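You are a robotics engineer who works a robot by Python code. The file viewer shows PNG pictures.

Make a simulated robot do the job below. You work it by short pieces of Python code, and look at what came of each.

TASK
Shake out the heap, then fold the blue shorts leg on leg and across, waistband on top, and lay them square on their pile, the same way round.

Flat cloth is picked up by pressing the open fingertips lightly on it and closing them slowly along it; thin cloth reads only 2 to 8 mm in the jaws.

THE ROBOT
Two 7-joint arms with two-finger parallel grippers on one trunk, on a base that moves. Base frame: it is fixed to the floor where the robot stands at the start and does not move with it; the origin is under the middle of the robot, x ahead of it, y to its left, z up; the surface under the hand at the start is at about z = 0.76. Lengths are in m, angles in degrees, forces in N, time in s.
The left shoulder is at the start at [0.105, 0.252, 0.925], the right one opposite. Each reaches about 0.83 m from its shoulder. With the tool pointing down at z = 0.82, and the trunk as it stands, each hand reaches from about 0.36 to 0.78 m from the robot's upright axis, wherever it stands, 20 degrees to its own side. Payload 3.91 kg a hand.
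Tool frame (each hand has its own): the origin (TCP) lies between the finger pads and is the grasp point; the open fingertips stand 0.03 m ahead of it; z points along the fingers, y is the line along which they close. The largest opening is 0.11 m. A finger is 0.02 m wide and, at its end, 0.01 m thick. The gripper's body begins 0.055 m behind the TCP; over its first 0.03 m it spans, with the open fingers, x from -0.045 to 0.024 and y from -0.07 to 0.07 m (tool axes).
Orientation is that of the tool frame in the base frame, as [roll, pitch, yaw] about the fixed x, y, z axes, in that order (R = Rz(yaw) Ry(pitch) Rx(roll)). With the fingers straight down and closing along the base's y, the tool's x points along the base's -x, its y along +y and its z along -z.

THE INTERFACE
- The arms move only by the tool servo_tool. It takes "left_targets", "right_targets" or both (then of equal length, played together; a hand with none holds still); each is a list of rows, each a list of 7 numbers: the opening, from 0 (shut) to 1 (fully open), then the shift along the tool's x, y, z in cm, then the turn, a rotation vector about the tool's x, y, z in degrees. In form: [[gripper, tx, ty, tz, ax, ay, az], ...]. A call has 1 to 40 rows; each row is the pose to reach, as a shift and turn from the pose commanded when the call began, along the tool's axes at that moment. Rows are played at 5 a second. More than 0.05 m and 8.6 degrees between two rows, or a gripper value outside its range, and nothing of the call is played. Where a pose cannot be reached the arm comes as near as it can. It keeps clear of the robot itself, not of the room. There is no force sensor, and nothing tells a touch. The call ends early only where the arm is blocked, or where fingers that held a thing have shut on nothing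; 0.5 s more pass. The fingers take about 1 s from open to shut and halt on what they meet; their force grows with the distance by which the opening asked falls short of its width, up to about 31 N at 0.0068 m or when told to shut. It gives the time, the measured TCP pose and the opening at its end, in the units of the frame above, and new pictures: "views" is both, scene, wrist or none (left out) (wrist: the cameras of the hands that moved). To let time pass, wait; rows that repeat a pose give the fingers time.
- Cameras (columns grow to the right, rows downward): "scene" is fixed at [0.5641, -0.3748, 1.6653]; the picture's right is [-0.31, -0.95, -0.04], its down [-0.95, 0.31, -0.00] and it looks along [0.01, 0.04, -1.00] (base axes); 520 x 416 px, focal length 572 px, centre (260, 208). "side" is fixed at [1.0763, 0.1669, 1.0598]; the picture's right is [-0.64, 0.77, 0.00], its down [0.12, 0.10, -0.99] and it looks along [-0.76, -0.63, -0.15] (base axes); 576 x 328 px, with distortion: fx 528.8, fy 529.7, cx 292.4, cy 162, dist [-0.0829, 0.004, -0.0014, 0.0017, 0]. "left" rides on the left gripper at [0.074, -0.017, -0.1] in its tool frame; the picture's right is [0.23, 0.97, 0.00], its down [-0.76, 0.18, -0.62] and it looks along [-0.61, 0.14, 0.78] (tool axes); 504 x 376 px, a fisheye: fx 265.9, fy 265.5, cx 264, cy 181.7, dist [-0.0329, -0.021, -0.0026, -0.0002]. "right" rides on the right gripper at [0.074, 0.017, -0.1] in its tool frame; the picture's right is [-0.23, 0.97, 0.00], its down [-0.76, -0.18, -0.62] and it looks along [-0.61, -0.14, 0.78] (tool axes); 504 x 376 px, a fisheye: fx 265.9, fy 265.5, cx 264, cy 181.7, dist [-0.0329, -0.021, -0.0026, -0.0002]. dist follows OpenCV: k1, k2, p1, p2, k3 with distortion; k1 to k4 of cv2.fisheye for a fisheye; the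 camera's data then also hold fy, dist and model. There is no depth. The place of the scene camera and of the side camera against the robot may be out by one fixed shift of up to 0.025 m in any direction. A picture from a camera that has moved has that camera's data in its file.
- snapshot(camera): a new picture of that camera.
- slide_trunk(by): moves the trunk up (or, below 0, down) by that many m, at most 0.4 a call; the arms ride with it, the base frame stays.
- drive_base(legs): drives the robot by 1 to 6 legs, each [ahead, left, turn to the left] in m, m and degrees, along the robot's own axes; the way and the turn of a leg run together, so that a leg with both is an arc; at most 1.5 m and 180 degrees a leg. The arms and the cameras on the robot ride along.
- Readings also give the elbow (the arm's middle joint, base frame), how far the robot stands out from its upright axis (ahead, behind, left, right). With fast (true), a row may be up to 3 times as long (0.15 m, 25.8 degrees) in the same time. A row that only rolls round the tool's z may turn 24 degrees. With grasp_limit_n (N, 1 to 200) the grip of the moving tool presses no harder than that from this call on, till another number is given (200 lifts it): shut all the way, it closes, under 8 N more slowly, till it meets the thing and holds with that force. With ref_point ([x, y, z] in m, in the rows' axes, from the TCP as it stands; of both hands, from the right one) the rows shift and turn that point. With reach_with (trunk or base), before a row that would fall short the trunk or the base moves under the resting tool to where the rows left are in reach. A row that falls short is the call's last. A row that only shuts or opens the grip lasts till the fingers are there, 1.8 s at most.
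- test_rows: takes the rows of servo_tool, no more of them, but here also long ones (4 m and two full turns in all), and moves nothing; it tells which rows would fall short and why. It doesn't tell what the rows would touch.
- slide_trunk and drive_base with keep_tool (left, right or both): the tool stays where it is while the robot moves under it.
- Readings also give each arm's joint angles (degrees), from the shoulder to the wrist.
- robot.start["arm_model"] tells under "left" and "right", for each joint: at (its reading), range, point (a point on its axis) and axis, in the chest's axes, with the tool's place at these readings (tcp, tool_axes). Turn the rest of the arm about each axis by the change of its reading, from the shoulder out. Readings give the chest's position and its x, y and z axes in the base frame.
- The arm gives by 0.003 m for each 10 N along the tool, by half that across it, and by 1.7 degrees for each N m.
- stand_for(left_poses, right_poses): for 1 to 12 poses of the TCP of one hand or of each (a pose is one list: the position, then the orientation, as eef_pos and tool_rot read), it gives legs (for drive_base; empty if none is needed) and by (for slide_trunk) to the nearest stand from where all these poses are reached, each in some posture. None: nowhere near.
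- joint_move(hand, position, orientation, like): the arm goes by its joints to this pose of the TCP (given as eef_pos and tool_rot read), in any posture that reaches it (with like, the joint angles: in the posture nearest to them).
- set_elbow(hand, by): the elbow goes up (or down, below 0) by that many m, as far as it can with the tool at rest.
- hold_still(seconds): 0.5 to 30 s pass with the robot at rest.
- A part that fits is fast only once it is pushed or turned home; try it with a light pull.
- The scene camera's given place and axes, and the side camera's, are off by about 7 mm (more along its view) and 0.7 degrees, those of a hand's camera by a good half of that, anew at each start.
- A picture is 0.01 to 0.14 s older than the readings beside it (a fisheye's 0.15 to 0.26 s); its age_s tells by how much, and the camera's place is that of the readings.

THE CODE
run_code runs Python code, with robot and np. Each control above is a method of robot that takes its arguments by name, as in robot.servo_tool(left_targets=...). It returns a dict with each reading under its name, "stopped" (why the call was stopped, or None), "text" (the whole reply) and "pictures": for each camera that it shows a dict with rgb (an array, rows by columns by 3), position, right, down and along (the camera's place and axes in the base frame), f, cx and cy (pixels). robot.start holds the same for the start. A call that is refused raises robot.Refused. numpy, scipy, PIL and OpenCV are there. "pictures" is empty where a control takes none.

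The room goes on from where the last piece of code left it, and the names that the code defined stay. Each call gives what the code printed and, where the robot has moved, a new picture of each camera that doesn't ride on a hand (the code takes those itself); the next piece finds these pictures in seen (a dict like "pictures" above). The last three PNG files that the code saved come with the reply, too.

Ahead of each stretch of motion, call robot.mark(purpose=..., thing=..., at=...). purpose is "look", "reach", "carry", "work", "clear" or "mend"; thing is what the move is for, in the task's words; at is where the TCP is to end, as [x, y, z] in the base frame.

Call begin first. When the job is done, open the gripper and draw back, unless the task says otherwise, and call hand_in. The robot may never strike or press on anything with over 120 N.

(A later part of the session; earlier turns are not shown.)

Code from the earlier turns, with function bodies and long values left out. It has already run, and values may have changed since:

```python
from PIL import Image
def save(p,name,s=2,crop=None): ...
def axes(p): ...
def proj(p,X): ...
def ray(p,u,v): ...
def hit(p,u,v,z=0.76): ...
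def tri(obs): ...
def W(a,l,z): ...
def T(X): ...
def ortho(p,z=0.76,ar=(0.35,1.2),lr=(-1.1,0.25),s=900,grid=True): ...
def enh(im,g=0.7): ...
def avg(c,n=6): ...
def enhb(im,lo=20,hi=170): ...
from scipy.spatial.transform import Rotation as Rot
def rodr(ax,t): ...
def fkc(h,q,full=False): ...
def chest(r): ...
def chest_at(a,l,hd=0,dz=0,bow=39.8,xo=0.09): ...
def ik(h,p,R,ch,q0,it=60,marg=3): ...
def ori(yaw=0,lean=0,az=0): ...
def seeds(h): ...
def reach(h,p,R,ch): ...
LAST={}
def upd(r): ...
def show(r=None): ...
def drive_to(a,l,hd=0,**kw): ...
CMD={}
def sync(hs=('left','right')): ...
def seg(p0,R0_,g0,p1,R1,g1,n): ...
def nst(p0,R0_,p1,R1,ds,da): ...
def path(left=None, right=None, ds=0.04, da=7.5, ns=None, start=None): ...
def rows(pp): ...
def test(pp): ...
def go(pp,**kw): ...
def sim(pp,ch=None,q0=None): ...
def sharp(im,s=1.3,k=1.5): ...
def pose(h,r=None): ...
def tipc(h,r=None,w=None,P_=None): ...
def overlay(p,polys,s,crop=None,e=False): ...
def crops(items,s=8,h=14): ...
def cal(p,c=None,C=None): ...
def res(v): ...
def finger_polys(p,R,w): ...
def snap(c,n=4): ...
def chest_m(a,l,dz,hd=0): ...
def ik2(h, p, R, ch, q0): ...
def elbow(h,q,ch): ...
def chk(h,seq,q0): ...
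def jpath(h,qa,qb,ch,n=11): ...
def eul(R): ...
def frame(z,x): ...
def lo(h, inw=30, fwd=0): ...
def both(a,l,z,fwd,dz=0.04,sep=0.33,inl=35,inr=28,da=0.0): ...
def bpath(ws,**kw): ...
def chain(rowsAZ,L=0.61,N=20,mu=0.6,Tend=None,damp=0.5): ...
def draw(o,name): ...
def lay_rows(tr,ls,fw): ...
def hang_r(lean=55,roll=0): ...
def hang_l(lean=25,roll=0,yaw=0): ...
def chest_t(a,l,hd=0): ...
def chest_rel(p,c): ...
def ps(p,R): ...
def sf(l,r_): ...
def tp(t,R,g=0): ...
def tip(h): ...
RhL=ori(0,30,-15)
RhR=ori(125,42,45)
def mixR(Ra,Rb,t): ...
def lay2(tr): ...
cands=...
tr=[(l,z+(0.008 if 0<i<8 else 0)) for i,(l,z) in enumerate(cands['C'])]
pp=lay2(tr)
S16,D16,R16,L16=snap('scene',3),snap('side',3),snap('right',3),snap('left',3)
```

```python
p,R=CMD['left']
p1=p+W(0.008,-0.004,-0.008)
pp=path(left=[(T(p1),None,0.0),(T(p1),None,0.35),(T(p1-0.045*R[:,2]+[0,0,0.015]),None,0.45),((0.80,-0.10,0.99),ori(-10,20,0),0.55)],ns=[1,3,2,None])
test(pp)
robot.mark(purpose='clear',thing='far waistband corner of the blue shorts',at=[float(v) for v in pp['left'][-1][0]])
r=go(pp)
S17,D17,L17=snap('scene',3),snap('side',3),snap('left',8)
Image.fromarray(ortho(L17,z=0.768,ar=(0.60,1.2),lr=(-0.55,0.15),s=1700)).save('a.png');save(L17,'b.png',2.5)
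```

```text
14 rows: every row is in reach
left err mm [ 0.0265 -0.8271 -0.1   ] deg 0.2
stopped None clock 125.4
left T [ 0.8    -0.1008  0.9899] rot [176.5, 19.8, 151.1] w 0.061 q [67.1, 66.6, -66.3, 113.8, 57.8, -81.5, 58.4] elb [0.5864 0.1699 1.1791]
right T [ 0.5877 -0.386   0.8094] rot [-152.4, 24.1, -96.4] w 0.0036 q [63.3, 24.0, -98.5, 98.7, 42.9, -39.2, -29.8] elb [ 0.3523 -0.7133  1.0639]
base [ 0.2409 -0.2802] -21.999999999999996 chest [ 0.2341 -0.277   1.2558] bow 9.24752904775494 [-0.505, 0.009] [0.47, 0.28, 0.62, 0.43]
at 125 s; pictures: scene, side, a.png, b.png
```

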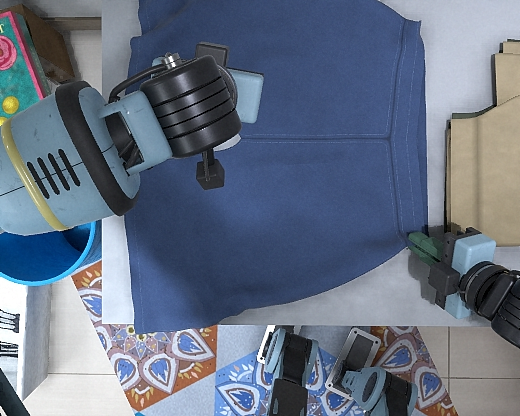

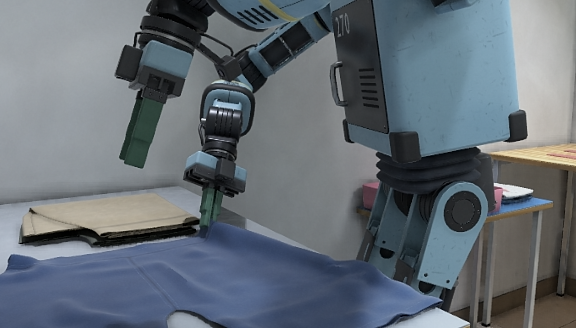

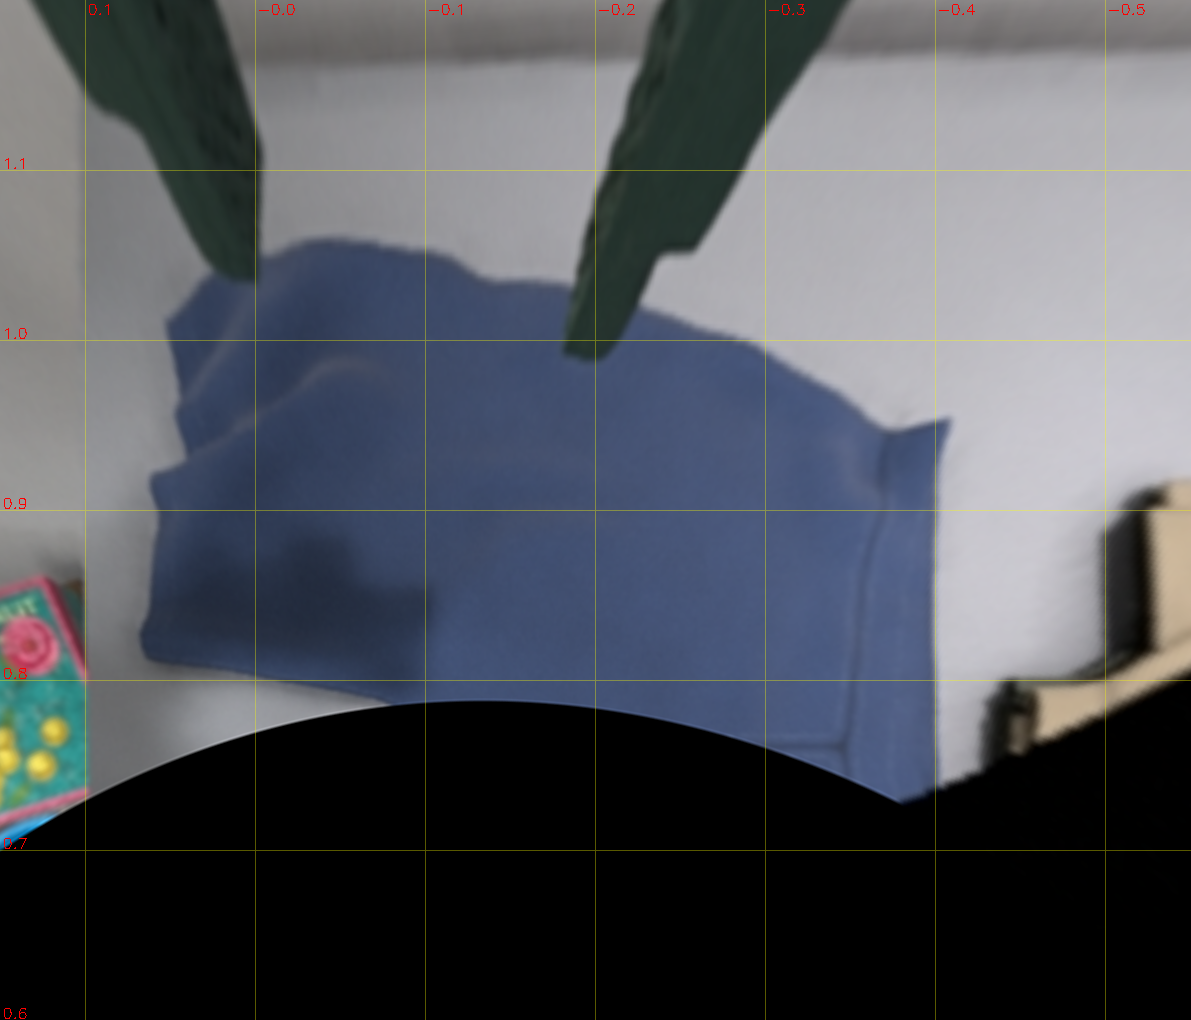

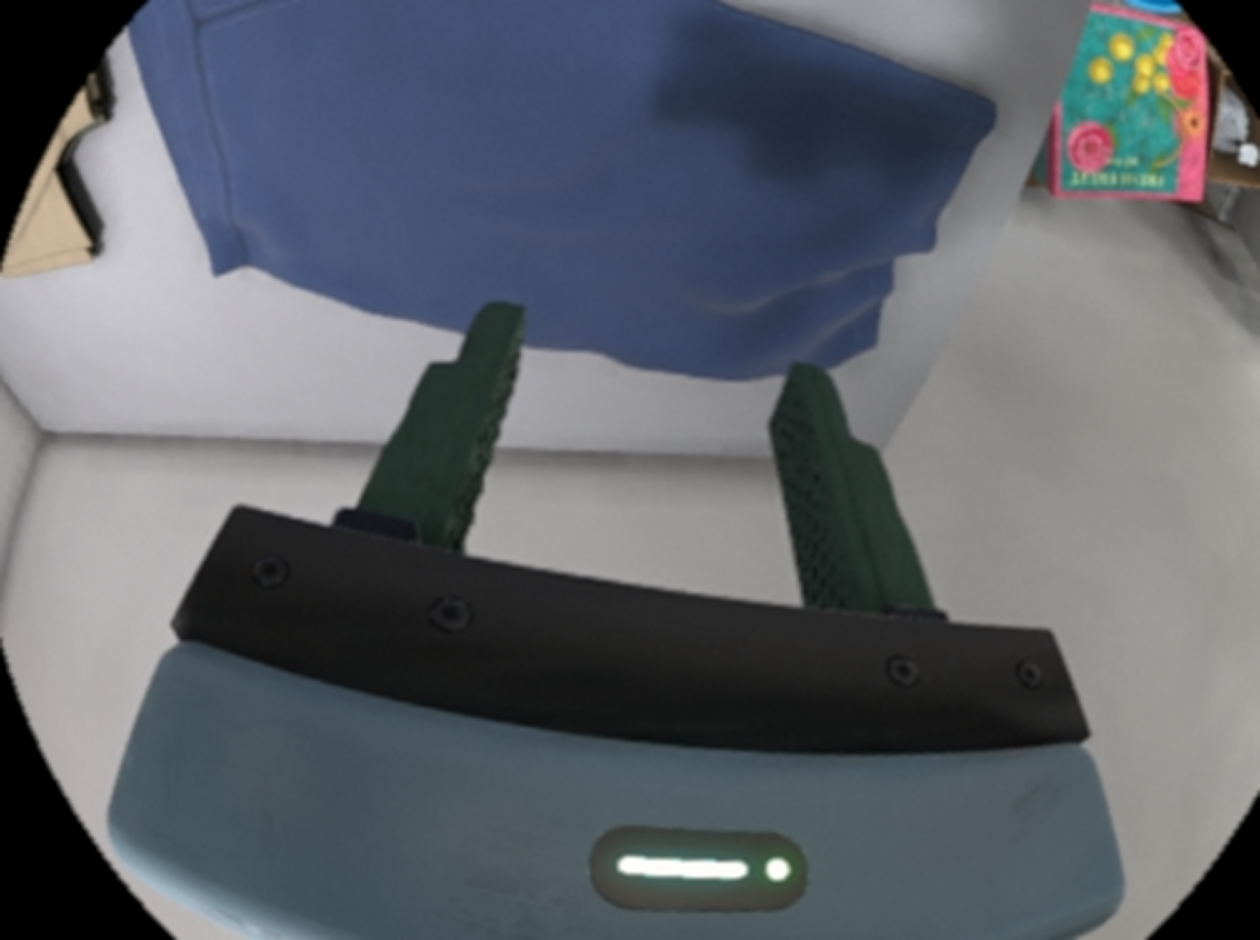

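```python
Ro=ori(0,22,0)
c=chest_m(0.24,-0.28,0.16,-22)
chk('left',[('pinch',tp((0.995,0.035,0.765),Ro)[0],Ro,c),('pull',tp((1.05,0.03,0.775),Ro)[0],ori(0,30,0),c)],LAST['left_joint angles'])
chk('right',[('hold',T(CMD['right'][0]),CMD['right'][1],c)],LAST['right_joint angles'])
robot.mark(purpose='reach',thing='rucked hem corner of the far leg of the blue shorts',at=[float(v) for v in W(0.985,0.035,0.793)])
pp=path(left=[((0.88,-0.02,1.02),ori(0,22,0),0.45)]);r=go(pp)
r=upd(robot.slide_trunk(by=-0.14,keep_tool='right'));show();sync()
S18,D18,L18=snap('scene',3),snap('side',3),snap('left',8)
save(L18,'b.png',2.5)
```

```text
pinch    err 0.000 [ 81.  68. -59.  78.  66. -64.  32.] [0.6317 0.1561 1.0106]
  pull     err 0.000 [ 85.  62. -59.  68.  62. -58.  29.] [0.6534 0.1289 1.0026]
  hold     err 0.000 [ 87.  28. -84. 128.  46. -66. -20.] [ 0.4084 -0.7589  0.9273]
left err mm [-0.14   -0.2061 -0.2   ] deg 0.1
stopped None clock 126.5
left T [ 0.8799 -0.0202  1.0198] rot [180.0, 22.0, 161.5] w 0.0491 q [70.8, 70.5, -64.0, 97.8, 64.3, -75.5, 49.1] elb [0.5779 0.1851 1.199 ]
right T [ 0.5876 -0.3857  0.8095] rot [-152.4, 24.1, -96.4] w 0.0036 q [63.3, 24.0, -98.5, 98.7, 42.9, -39.2, -29.9] elb [ 0.3523 -0.7133  1.0639]
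base [ 0.2408 -0.2801] -21.999999999999996 chest [ 0.2338 -0.2765  1.2558] bow 9.218505122807642 [-0.505, 0.009] [0.52, 0.28, 0.63, 0.43]
stopped None clock 129.1
left T [ 0.8801 -0.0203  0.8803] rot [180.0, 21.8, 161.6] w 0.0491 q [59.1, 74.5, -27.6, 110.9, 61.7, -83.0, 49.6] elb [0.5888 0.1938 1.0241]
right T [ 0.5878 -0.386   0.8102] rot [-152.2, 24.1, -96.5] w 0.0036 q [86.8, 28.1, -85.5, 127.3, 44.6, -65.2, -19.6] elb [ 0.4051 -0.7589  0.9362]
base [ 0.2408 -0.2801] -21.999999999999996 chest [ 0.2917 -0.3     1.1105] bow 29.722517086487233 [-0.365, 0.149] [0.52, 0.3, 0.64, 0.44]
at 129 s; pictures: scene, side, b.png
```

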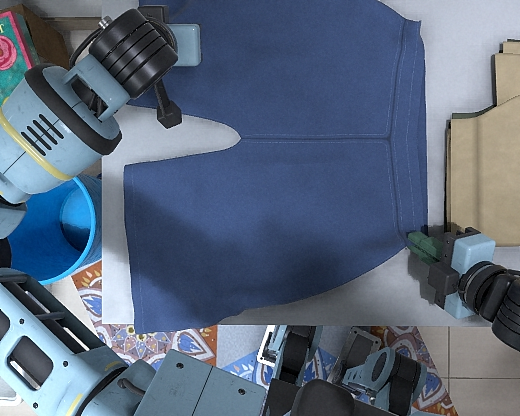

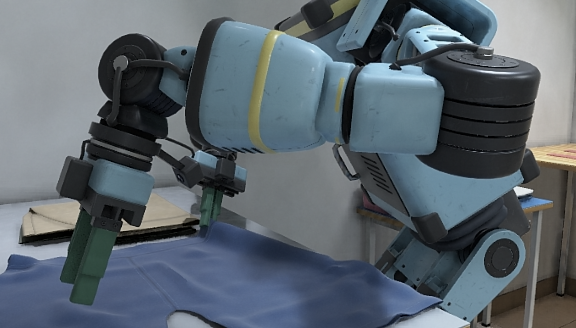

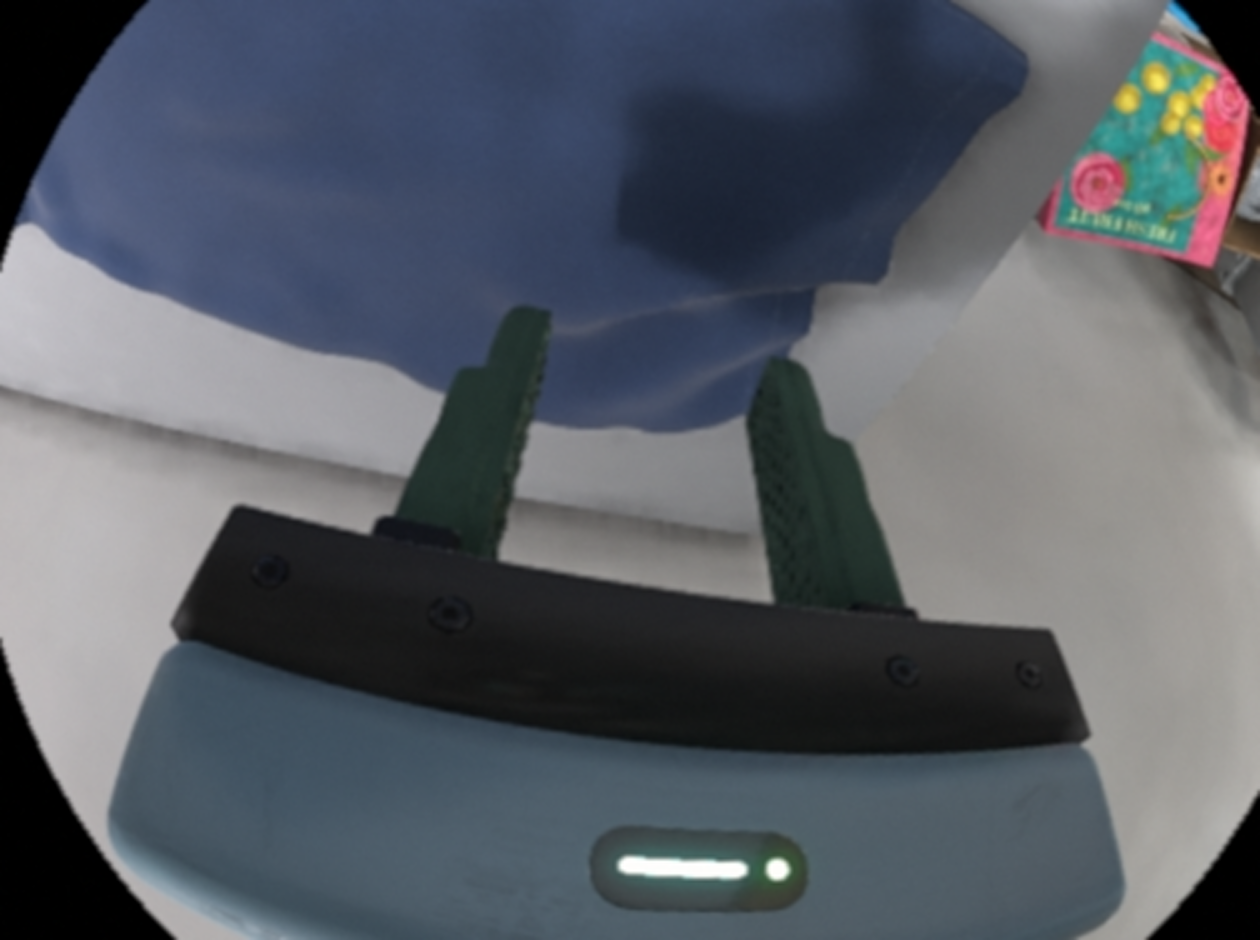

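```python
pp=path(left=[tp((0.975,0.035,0.812),Ro,0.45)],ds=0.035);r=go(pp)
L19=snap('left',10)
save(enhb(sharp(L19['rgb'])[0:230,100:420],10,150),'a.png',4)
Image.fromarray(ortho(L19,z=0.768,ar=(0.88,1.1),lr=(-0.15,0.12),s=4000)).save('b.png')
```

```text
left err mm [-0.2579 -0.6129 -0.6155] deg 0.3
stopped None clock 130.5
left T [0.9635 0.0344 0.8392] rot [-179.9, 22.2, 161.5] w 0.0491 q [64.3, 66.0, -29.4, 86.3, 58.9, -76.7, 30.6] elb [0.6124 0.1636 0.9931]
right T [ 0.5876 -0.3857  0.8097] rot [-152.3, 24.1, -96.5] w 0.0036 q [86.8, 28.1, -85.5, 127.3, 44.5, -65.1, -19.7] elb [ 0.405  -0.7579  0.935 ]
base [ 0.2408 -0.2801] -21.999999999999996 chest [ 0.2916 -0.3     1.1107] bow 29.70932280032232 [-0.365, 0.149] [0.58, 0.3, 0.62, 0.44]
at 130 s; pictures: scene, side, a.png, b.png
```

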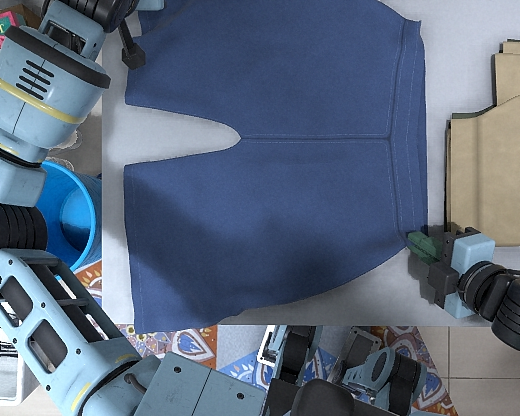

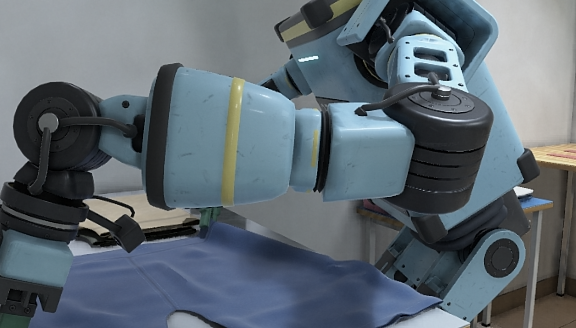

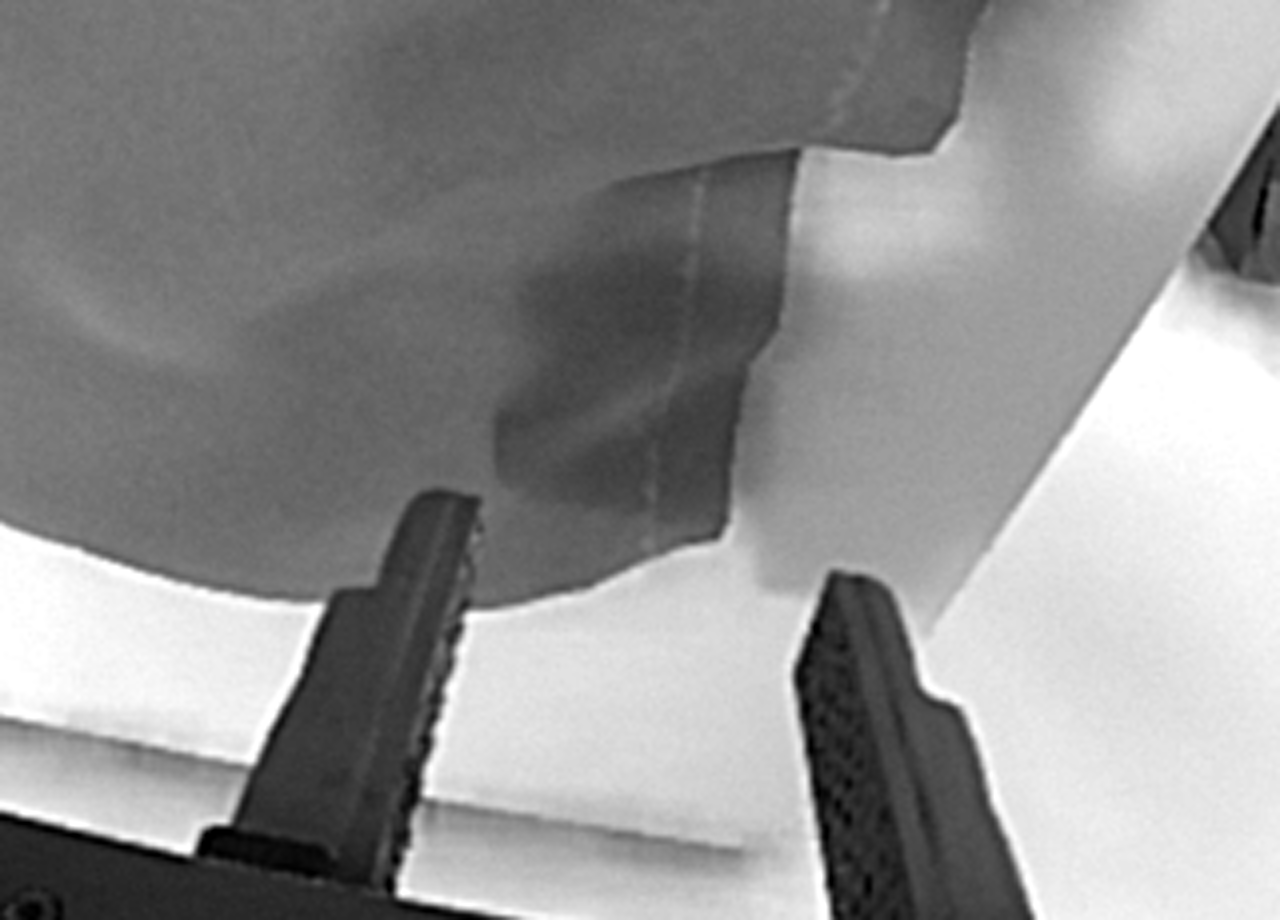

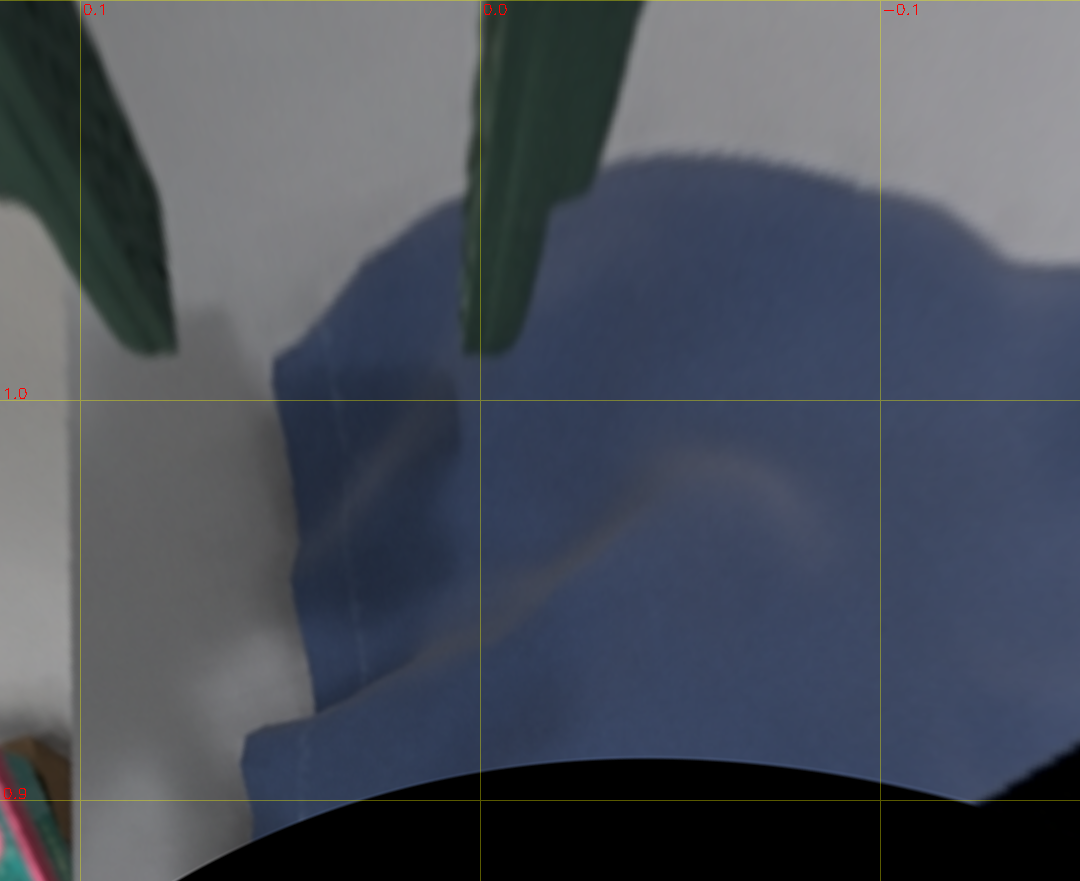

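```python
pp=path(left=[tp((0.996,0.035,0.785),Ro,0.43),tp((0.998,0.035,0.7675),Ro,0.43),tp((0.998,0.016,0.7675),Ro,0.0),tp((0.998,0.016,0.7675),Ro,0.0)],ns=[1,2,7,1])
test(pp);r=go(pp)
L20=snap('left',4);save(L20['rgb'][20:260,120:420],'a.png',3)
```

```text
11 rows: every row is in reach
left err mm [0.7646 0.6637 3.4845] deg 0.3
stopped None clock 133.1
left T [0.9875 0.0167 0.7988] rot [-179.9, 22.3, 161.7] w 0.0026 q [67.0, 58.5, -31.8, 77.7, 53.6, -73.9, 28.2] elb [0.6293 0.1324 0.967 ]
right T [ 0.5871 -0.3859  0.8096] rot [-152.2, 24.1, -96.5] w 0.0036 q [86.7, 28.1, -85.6, 127.2, 44.5, -65.1, -19.7] elb [ 0.405  -0.7579  0.935 ]
base [ 0.2407 -0.2801] -21.999999999999996 chest [ 0.291  -0.3     1.1107] bow 29.68293942716176 [-0.365, 0.149] [0.6, 0.3, 0.61, 0.45]
at 133 s; pictures: scene, side, a.png
```

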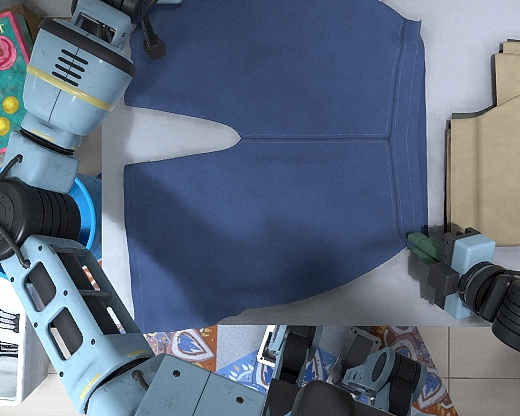

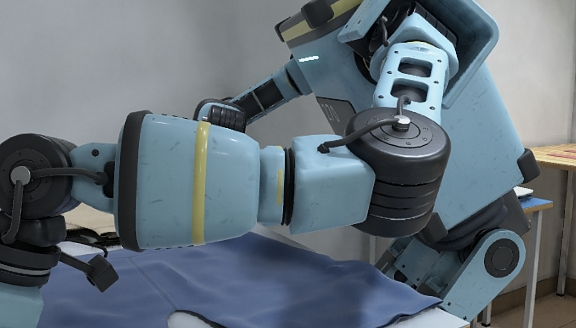

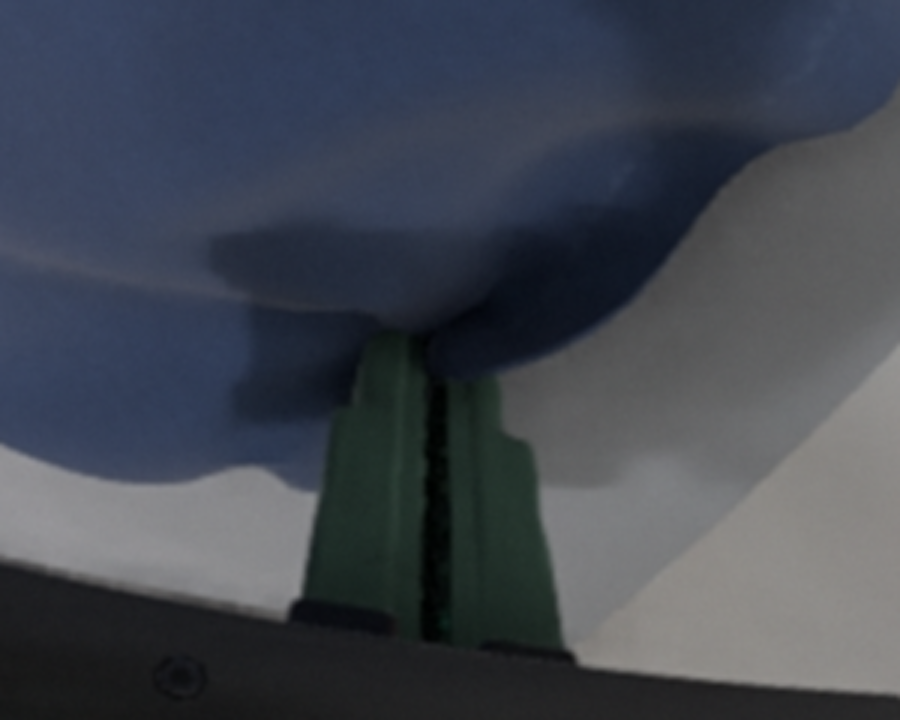

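```python
robot.mark(purpose='work',thing='draw the far leg of the blue shorts straight',at=[float(v) for v in W(1.04,0.02,0.805)])
pp=path(left=[tp((1.003,0.017,0.778),Ro,0),tp((1.052,0.022,0.778),ori(0,26,0),0)],ns=[1,4])
test(pp);r=go(pp)
L21=snap('left',4);save(L21,'a.png',2.5)
```

```text
5 rows: every row is in reach
left err mm [-0.0905 -0.3079  0.0362] deg 0.2
stopped None clock 134.6
left T [1.0388 0.0217 0.805 ] rot [180.0, 26.2, 161.6] w 0.0026 q [75.0, 52.4, -32.7, 64.1, 49.9, -69.8, 20.4] elb [0.6565 0.0984 0.9671]
right T [ 0.5876 -0.3857  0.8096] rot [-152.3, 24.1, -96.5] w 0.0036 q [86.7, 28.1, -85.6, 127.2, 44.5, -65.1, -19.7] elb [ 0.405  -0.7579  0.935 ]
base [ 0.2408 -0.2801] -21.999999999999996 chest [ 0.2917 -0.2999  1.1108] bow 29.70272630739522 [-0.365, 0.149] [0.65, 0.3, 0.63, 0.44]
at 135 s; pictures: scene, side, a.png
```

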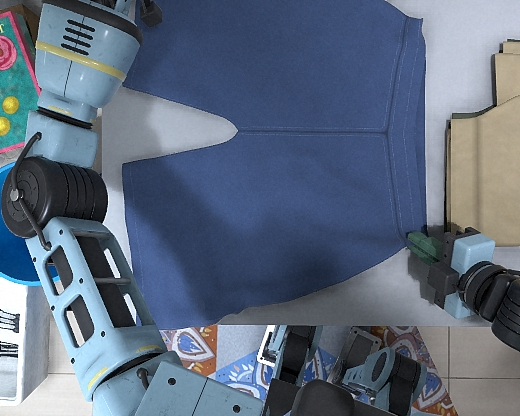

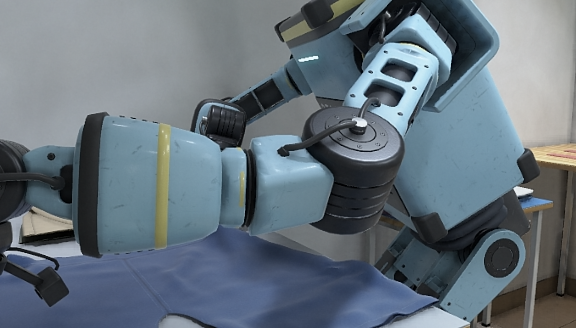

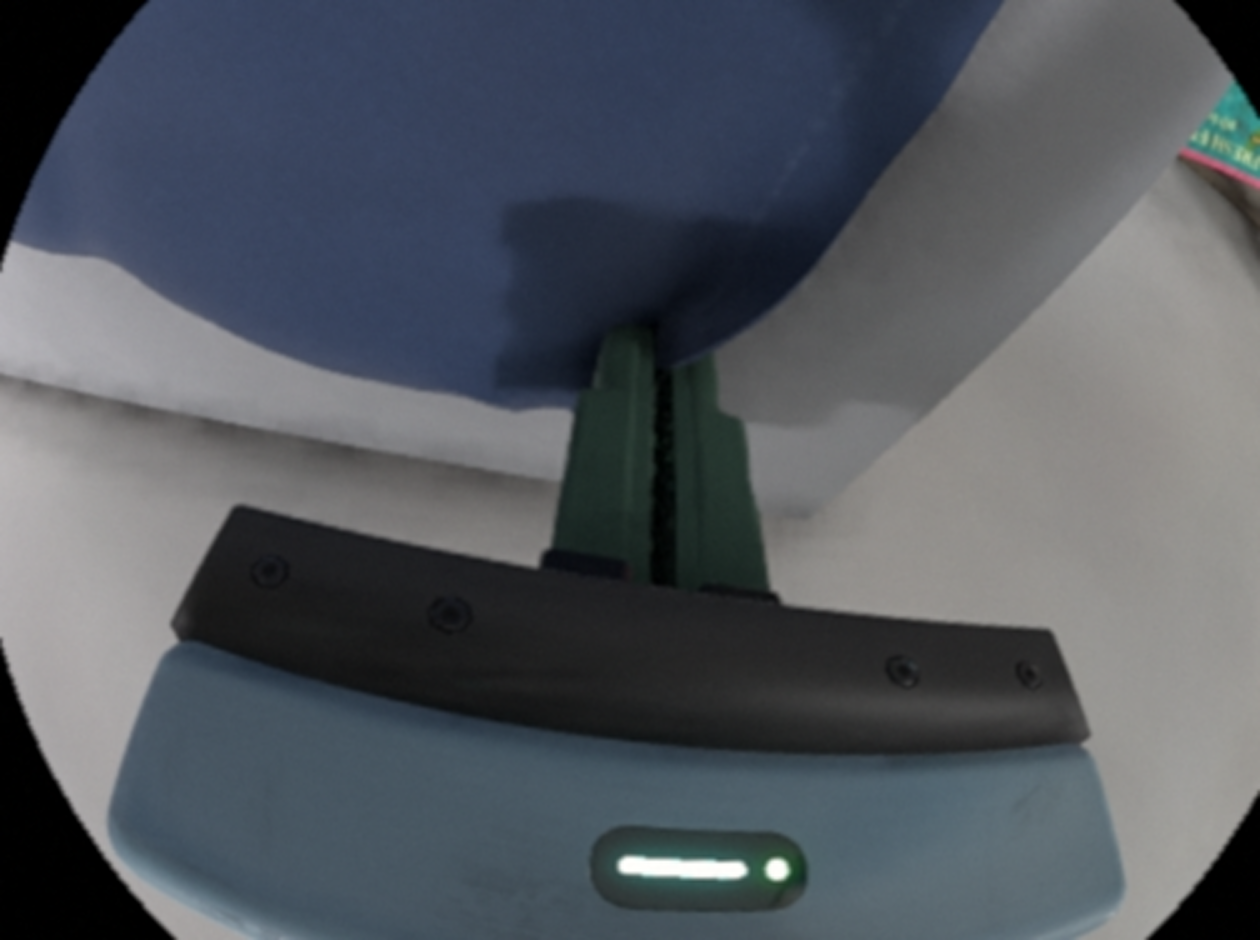

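```python
Rr_=ori(0,26,0)
pp=path(left=[tp((1.048,0.024,0.775),Rr_,0.1),tp((1.048,0.04,0.777),Rr_,0.45),tp((1.035,0.04,0.83),Rr_,0.5),((0.86,0.0,0.97),ori(-10,15,0),0.6)],ns=[1,3,2,None])
test(pp)
robot.mark(purpose='clear',thing='far hem corner of the blue shorts',at=[float(v) for v in pp['left'][-1][0]])
r=go(pp)
S22,L22=snap('scene',3),snap('left',8)
Image.fromarray(ortho(L22,z=0.768,ar=(0.70,1.2),lr=(-0.55,0.15),s=1700)).save('a.png')
Image.fromarray(ortho(S22,z=0.768,ar=(0.40,1.0),lr=(-0.55,0.15),s=1700)).save('b.png')
```

```text
12 rows: every row is in reach
left err mm [-0.8407 -0.113  -1.2   ] deg 0.2
stopped None clock 137.5
left T [ 0.8592 -0.0001  0.9688] rot [177.2, 14.8, 151.4] w 0.0661 q [69.6, 77.0, -23.8, 110.0, 74.7, -99.0, 35.6] elb [0.5932 0.1962 1.053 ]
right T [ 0.5877 -0.3857  0.8093] rot [-152.3, 24.1, -96.5] w 0.0036 q [86.5, 28.2, -85.7, 127.1, 44.4, -64.9, -19.8] elb [ 0.4042 -0.7582  0.9359]
base [ 0.2407 -0.2801] -21.999999999999996 chest [ 0.2916 -0.2999  1.1121] bow 29.623602133026516 [-0.365, 0.149] [0.5, 0.3, 0.64, 0.44]
at 137 s; pictures: scene, side, a.png, b.png
```

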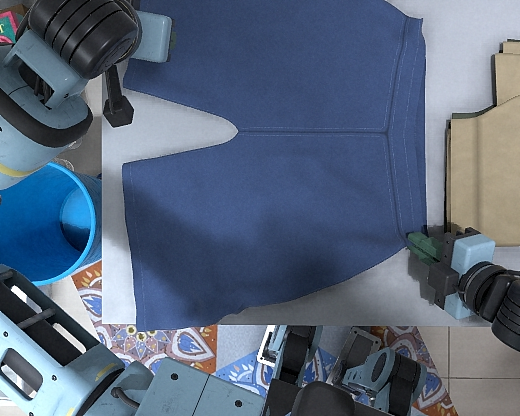

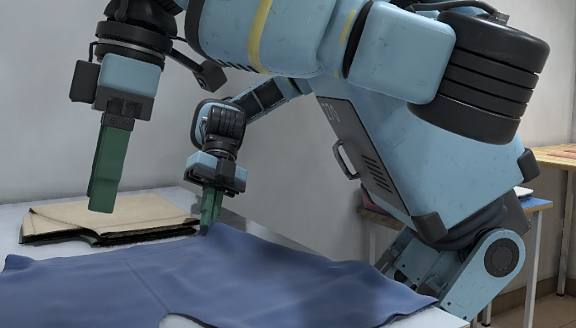

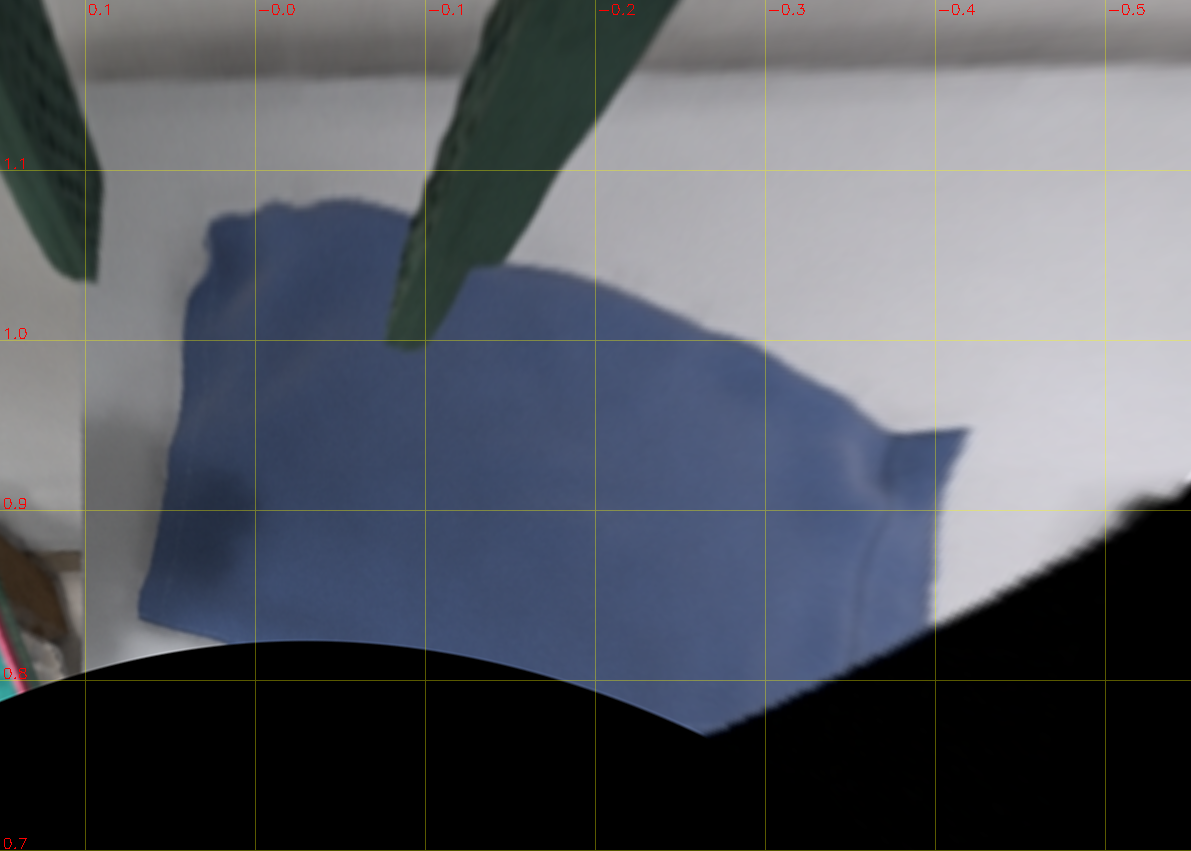

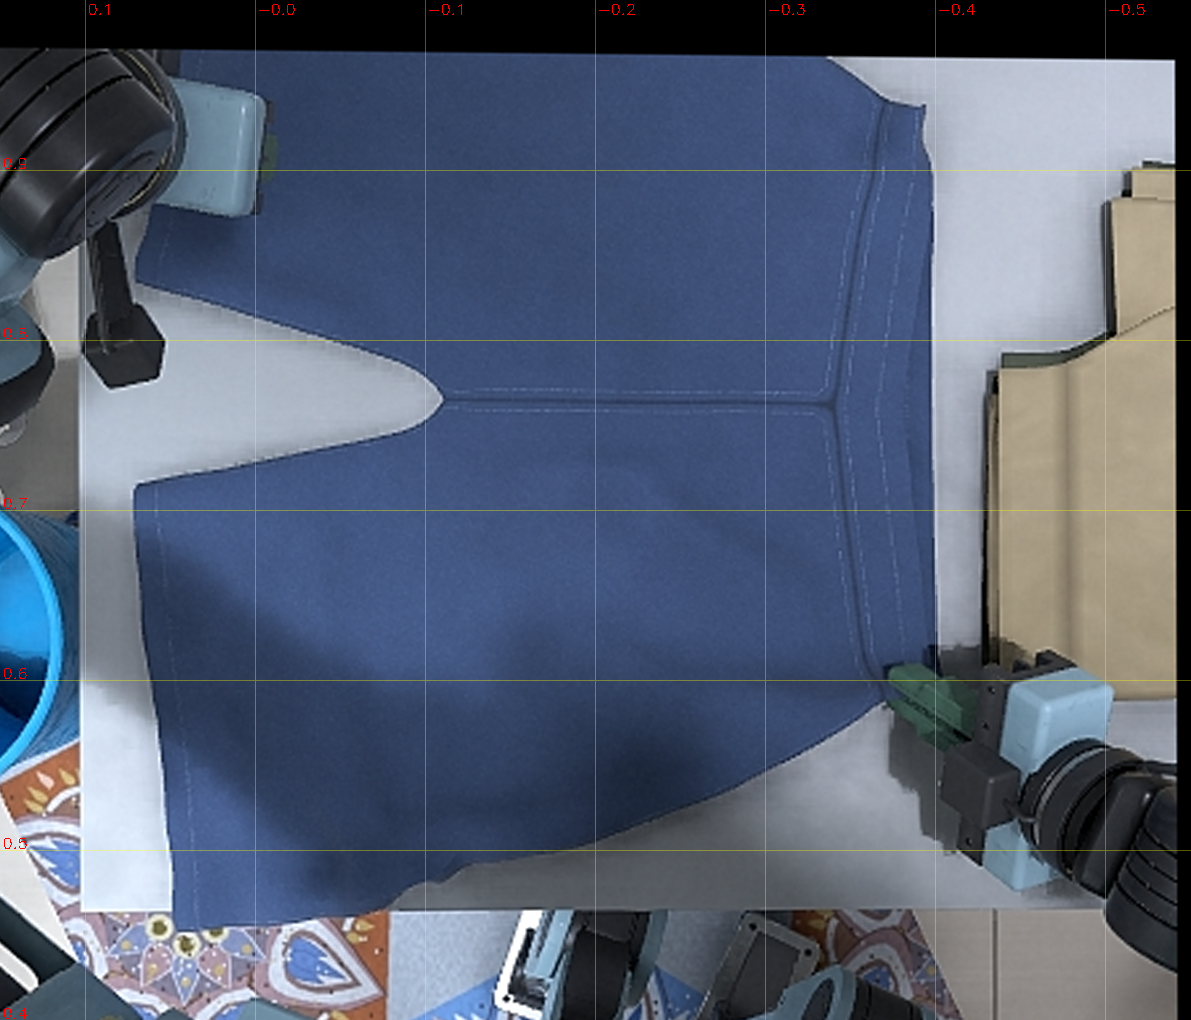

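```python
def chest_n(a,l,hd=0): return chest_at(a,l,hd,0.174,29.65,0.0545)
c1,c2=chest_n(0.13,-0.24,0),chest_n(0.32,-0.31,-4)
chk('left',[('pinch',(0.47,0.03,0.793),lo('left',0,3),c1),('apex',(0.765,0.03,1.05),lo('left',15,20),c1),('apex2',(0.765,0.03,1.05),lo('left',15,20),c2),('end',(1.015,0.03,0.81),lo('left',0,12),c2)],[60,60,-50,110,60,-80,-30])
chk('right',[('hold',T(CMD['right'][0]),CMD['right'][1],c1),('apex',(0.76,-0.385,0.95),lo('right',25,10),c1),('apex2',(0.76,-0.385,0.95),lo('right',25,10),c2),('end',(0.925,-0.385,0.815),lo('right',25,-10),c2)],LAST['right_joint angles'])
```

```text
pinch    err 0.000 [ 89.  68. -83. 138.  63. -83. -19.] [0.3353 0.309  1.0266]
  apex     err 0.000 [126.  47. -79.  83.  93. -81. -55.] [0.4496 0.2337 1.1353]
  apex2    err 0.000 [120.  87. -67. 125. 101. -85. -48.] [0.4791 0.2629 1.114 ]
  end      err 0.000 [106.  42. -84.  60.  78. -71. -67.] [0.683  0.1181 1.0409]
  hold     err 0.000 [ 83.  55. -76. 126.  51. -55. -23.] [ 0.3794 -0.748   0.9809]
  apex     err 0.000 [112.  34. -75.  80.  94. -75. -49.] [ 0.4918 -0.6555  1.0722]
  apex2    err 0.000 [115.  36. -81. 120.  85. -71. -12.] [ 0.6459 -0.7598  1.0816]
  end      err 0.000 [105.  11. -82.  52. 101. -78. -55.] [ 0.6927 -0.6243  1.0191]
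at 137 s; pictures: none, as the robot has not moved
```

```python
robot.mark(purpose='reach',thing='near hem corner of the blue shorts',at=[float(v) for v in W(0.47,0.03,0.793)])
r=drive_to(0.10,-0.24,0,keep_tool='right');show();sync()
Rn=lo('left',0,2.5)
pp=path(left=[tp((0.470,0.031,0.815),Rn,0.5)],da=8.3);sim(pp);test(pp)
```

```text
stopped None clock 141.2
left T [0.5688 0.2516 0.9685] rot [177.3, 14.8, 173.5] w 0.0661 q [69.6, 77.0, -23.8, 109.9, 74.7, -98.9, 35.5] elb [0.2485 0.3335 1.0529]
right T [ 0.5898 -0.3852  0.8095] rot [-152.3, 24.4, -96.1] w 0.0036 q [86.4, 52.9, -76.6, 120.2, 55.3, -53.3, -26.8] elb [ 0.3658 -0.7392  0.9851]
base [ 0.1051 -0.2361] 0.3000000000000007 chest [ 0.1563 -0.2402  1.1118] bow 29.623602133026516 [-0.366, 0.148] [0.52, 0.3, 0.64, 0.57]
left max err 0.0000 at 2 q end [  67.   59.  -45.  136.   68. -104.  -27.]
13 rows: every row is in reach
at 141 s; pictures: scene, side
```

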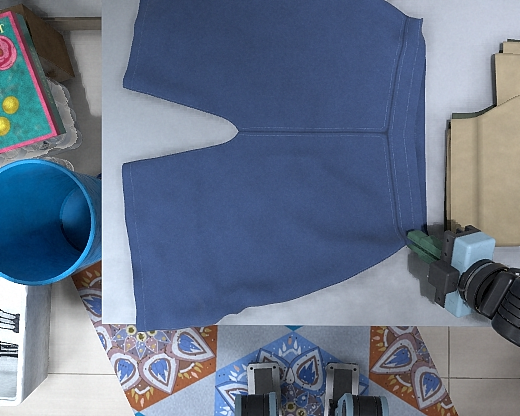

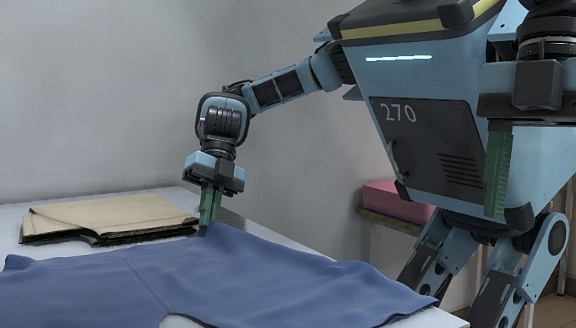

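```python
S23=snap('scene',4)
pp=path(left=[tp((0.49,0.09,0.85),ori(-60,5,0),0.5),tp((0.470,0.031,0.80),Rn,0.5)],da=8.3);test(pp)
r=go(pp)
L24,S24,D24=snap('left',8),snap('scene',3),snap('side',3)
pn=W(0.470,0.031,0.763)-0.03*Rn[:,2]
fp=finger_polys(pn,Rn,0.055)[::3]
Image.fromarray(overlay(L24,fp+finger_polys(*pose('left'),LAST['left_gripper_width'])[::3],4,(120,0,420,240))).save('a.png')
Image.fromarray(overlay(S23,fp,8,(90,260,220,360))).save('b.png')
```

```text
13 rows: every row is in reach
left err mm [-0.4973 -0.1371  0.2286] deg 0.1
stopped None clock 144.2
left T [0.4682 0.0309 0.8302] rot [177.5, 0.0, 71.5] w 0.0563 q [64.5, 58.9, -45.1, 135.4, 65.7, -102.5, -27.7] elb [0.2981 0.2859 0.958 ]
right T [ 0.5895 -0.385   0.8096] rot [-152.3, 24.4, -96.1] w 0.0036 q [86.4, 52.9, -76.6, 120.2, 55.3, -53.3, -26.8] elb [ 0.3658 -0.7392  0.9851]
base [ 0.105  -0.2361] 0.3000000000000007 chest [ 0.156  -0.2403  1.1118] bow 29.617011258332305 [-0.366, 0.148] [0.52, 0.3, 0.6, 0.57]
at 144 s; pictures: scene, side, a.png, b.png
```

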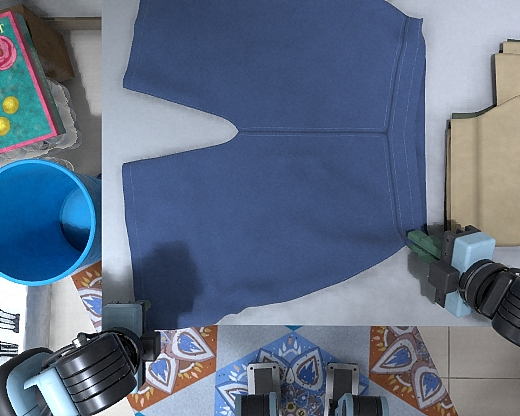

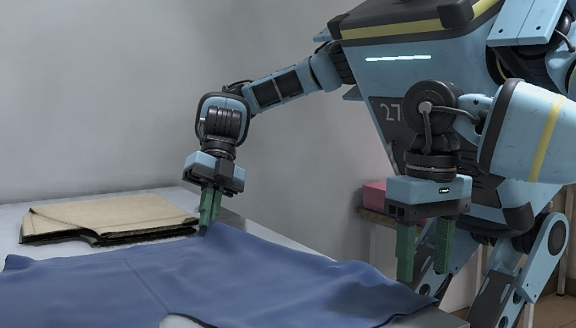

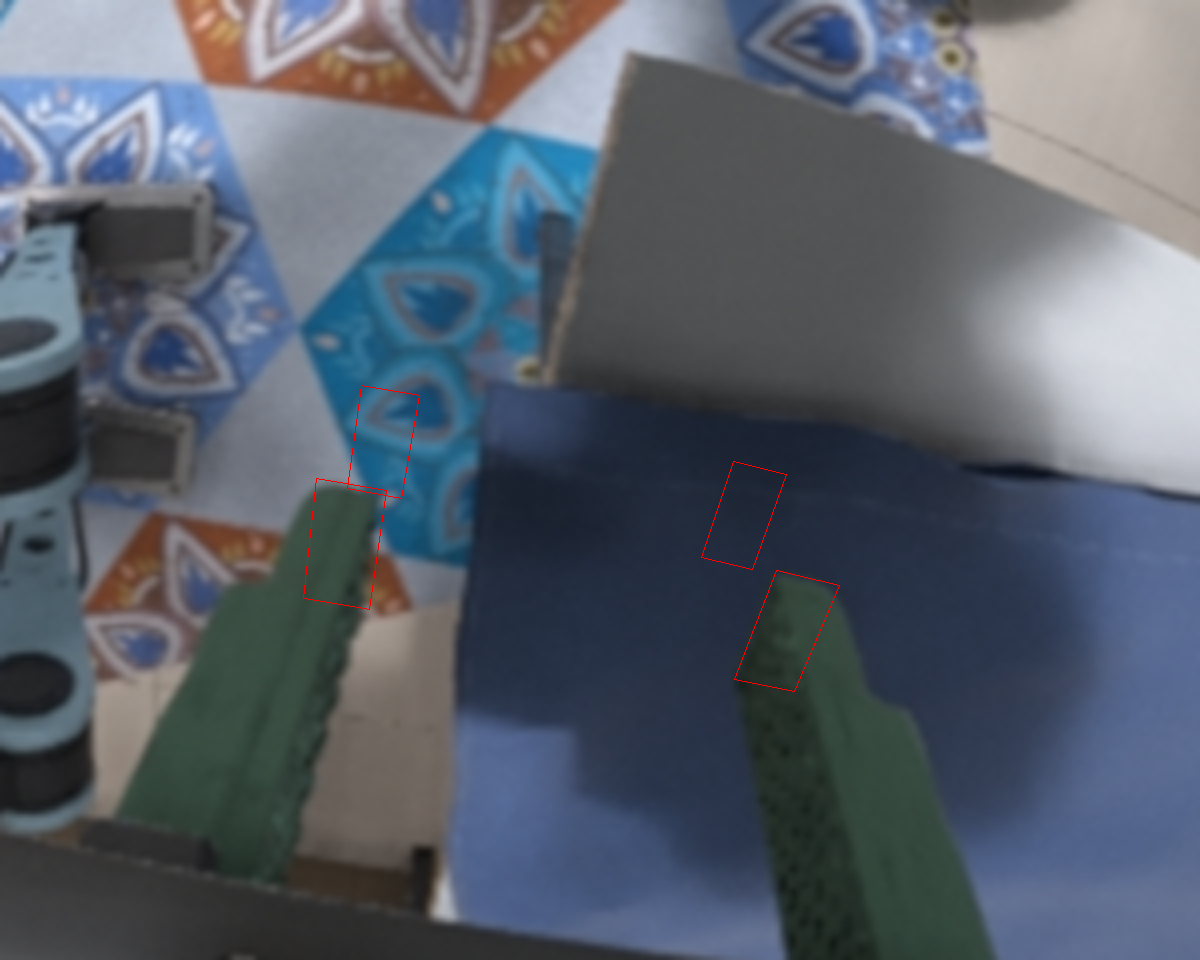

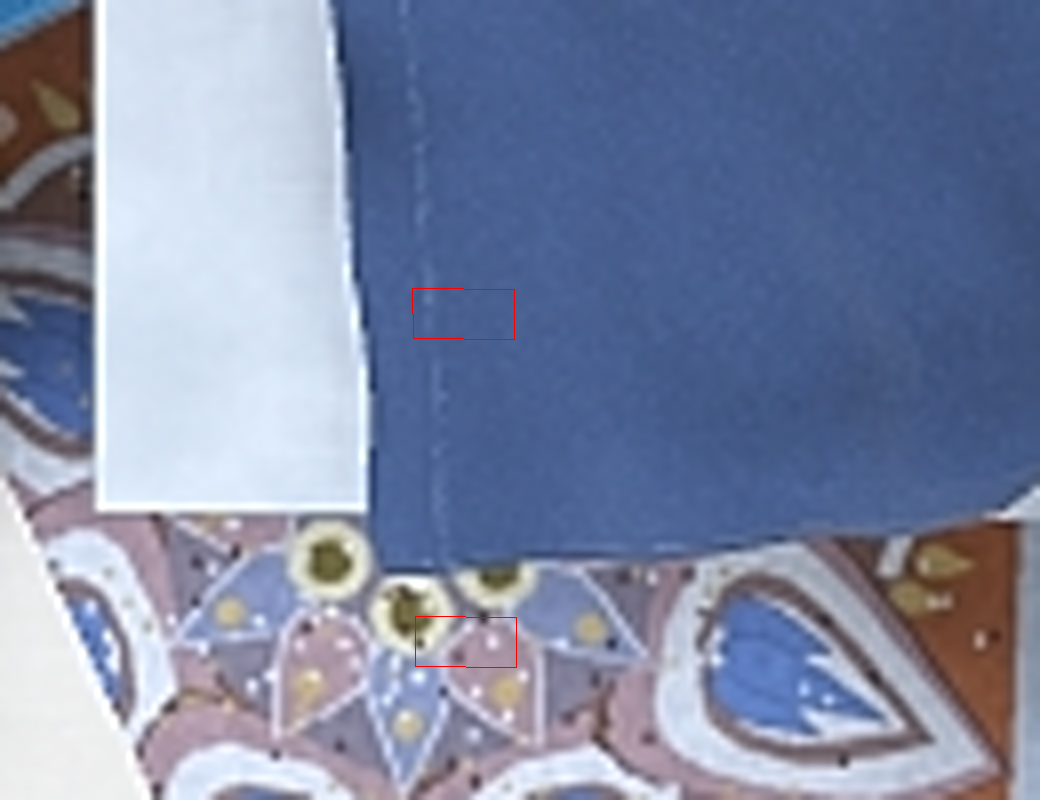

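```python
print('leg foot',T(hit(L24,120+555/4,213/4,0.0)))
pp=path(left=[tp((0.474,0.032,0.775),Rn,0.5),tp((0.474,0.032,0.7625),Rn,0.5),tp((0.474,0.032,0.7625),Rn,0.45),tp((0.497,0.032,0.7635),Rn,0.0),tp((0.497,0.032,0.7635),Rn,0.0)],ns=[1,2,1,8,1])
test(pp);r=go(pp)
L25=snap('left',4);save(L25['rgb'][20:260,120:420],'a.png',3.5)
```

```text
leg foot [ 0.5069 -0.0653  0.    ]
13 rows: every row is in reach
left err mm [-0.048  -0.0155  2.0286] deg 0.3
stopped None clock 147.5
left T [0.4956 0.032  0.7955] rot [177.7, -0.2, 71.5] w 0.0073 q [63.6, 55.9, -47.6, 127.6, 60.9, -99.3, -32.6] elb [0.3038 0.2751 0.9427]
right T [ 0.5892 -0.3852  0.8096] rot [-152.3, 24.4, -96.1] w 0.0036 q [86.4, 52.9, -76.6, 120.2, 55.3, -53.3, -26.8] elb [ 0.3658 -0.7392  0.9851]
base [ 0.105  -0.2361] 0.3000000000000007 chest [ 0.1557 -0.2406  1.112 ] bow 29.597241219365092 [-0.366, 0.148] [0.52, 0.3, 0.59, 0.57]
at 148 s; pictures: scene, side, a.png
```

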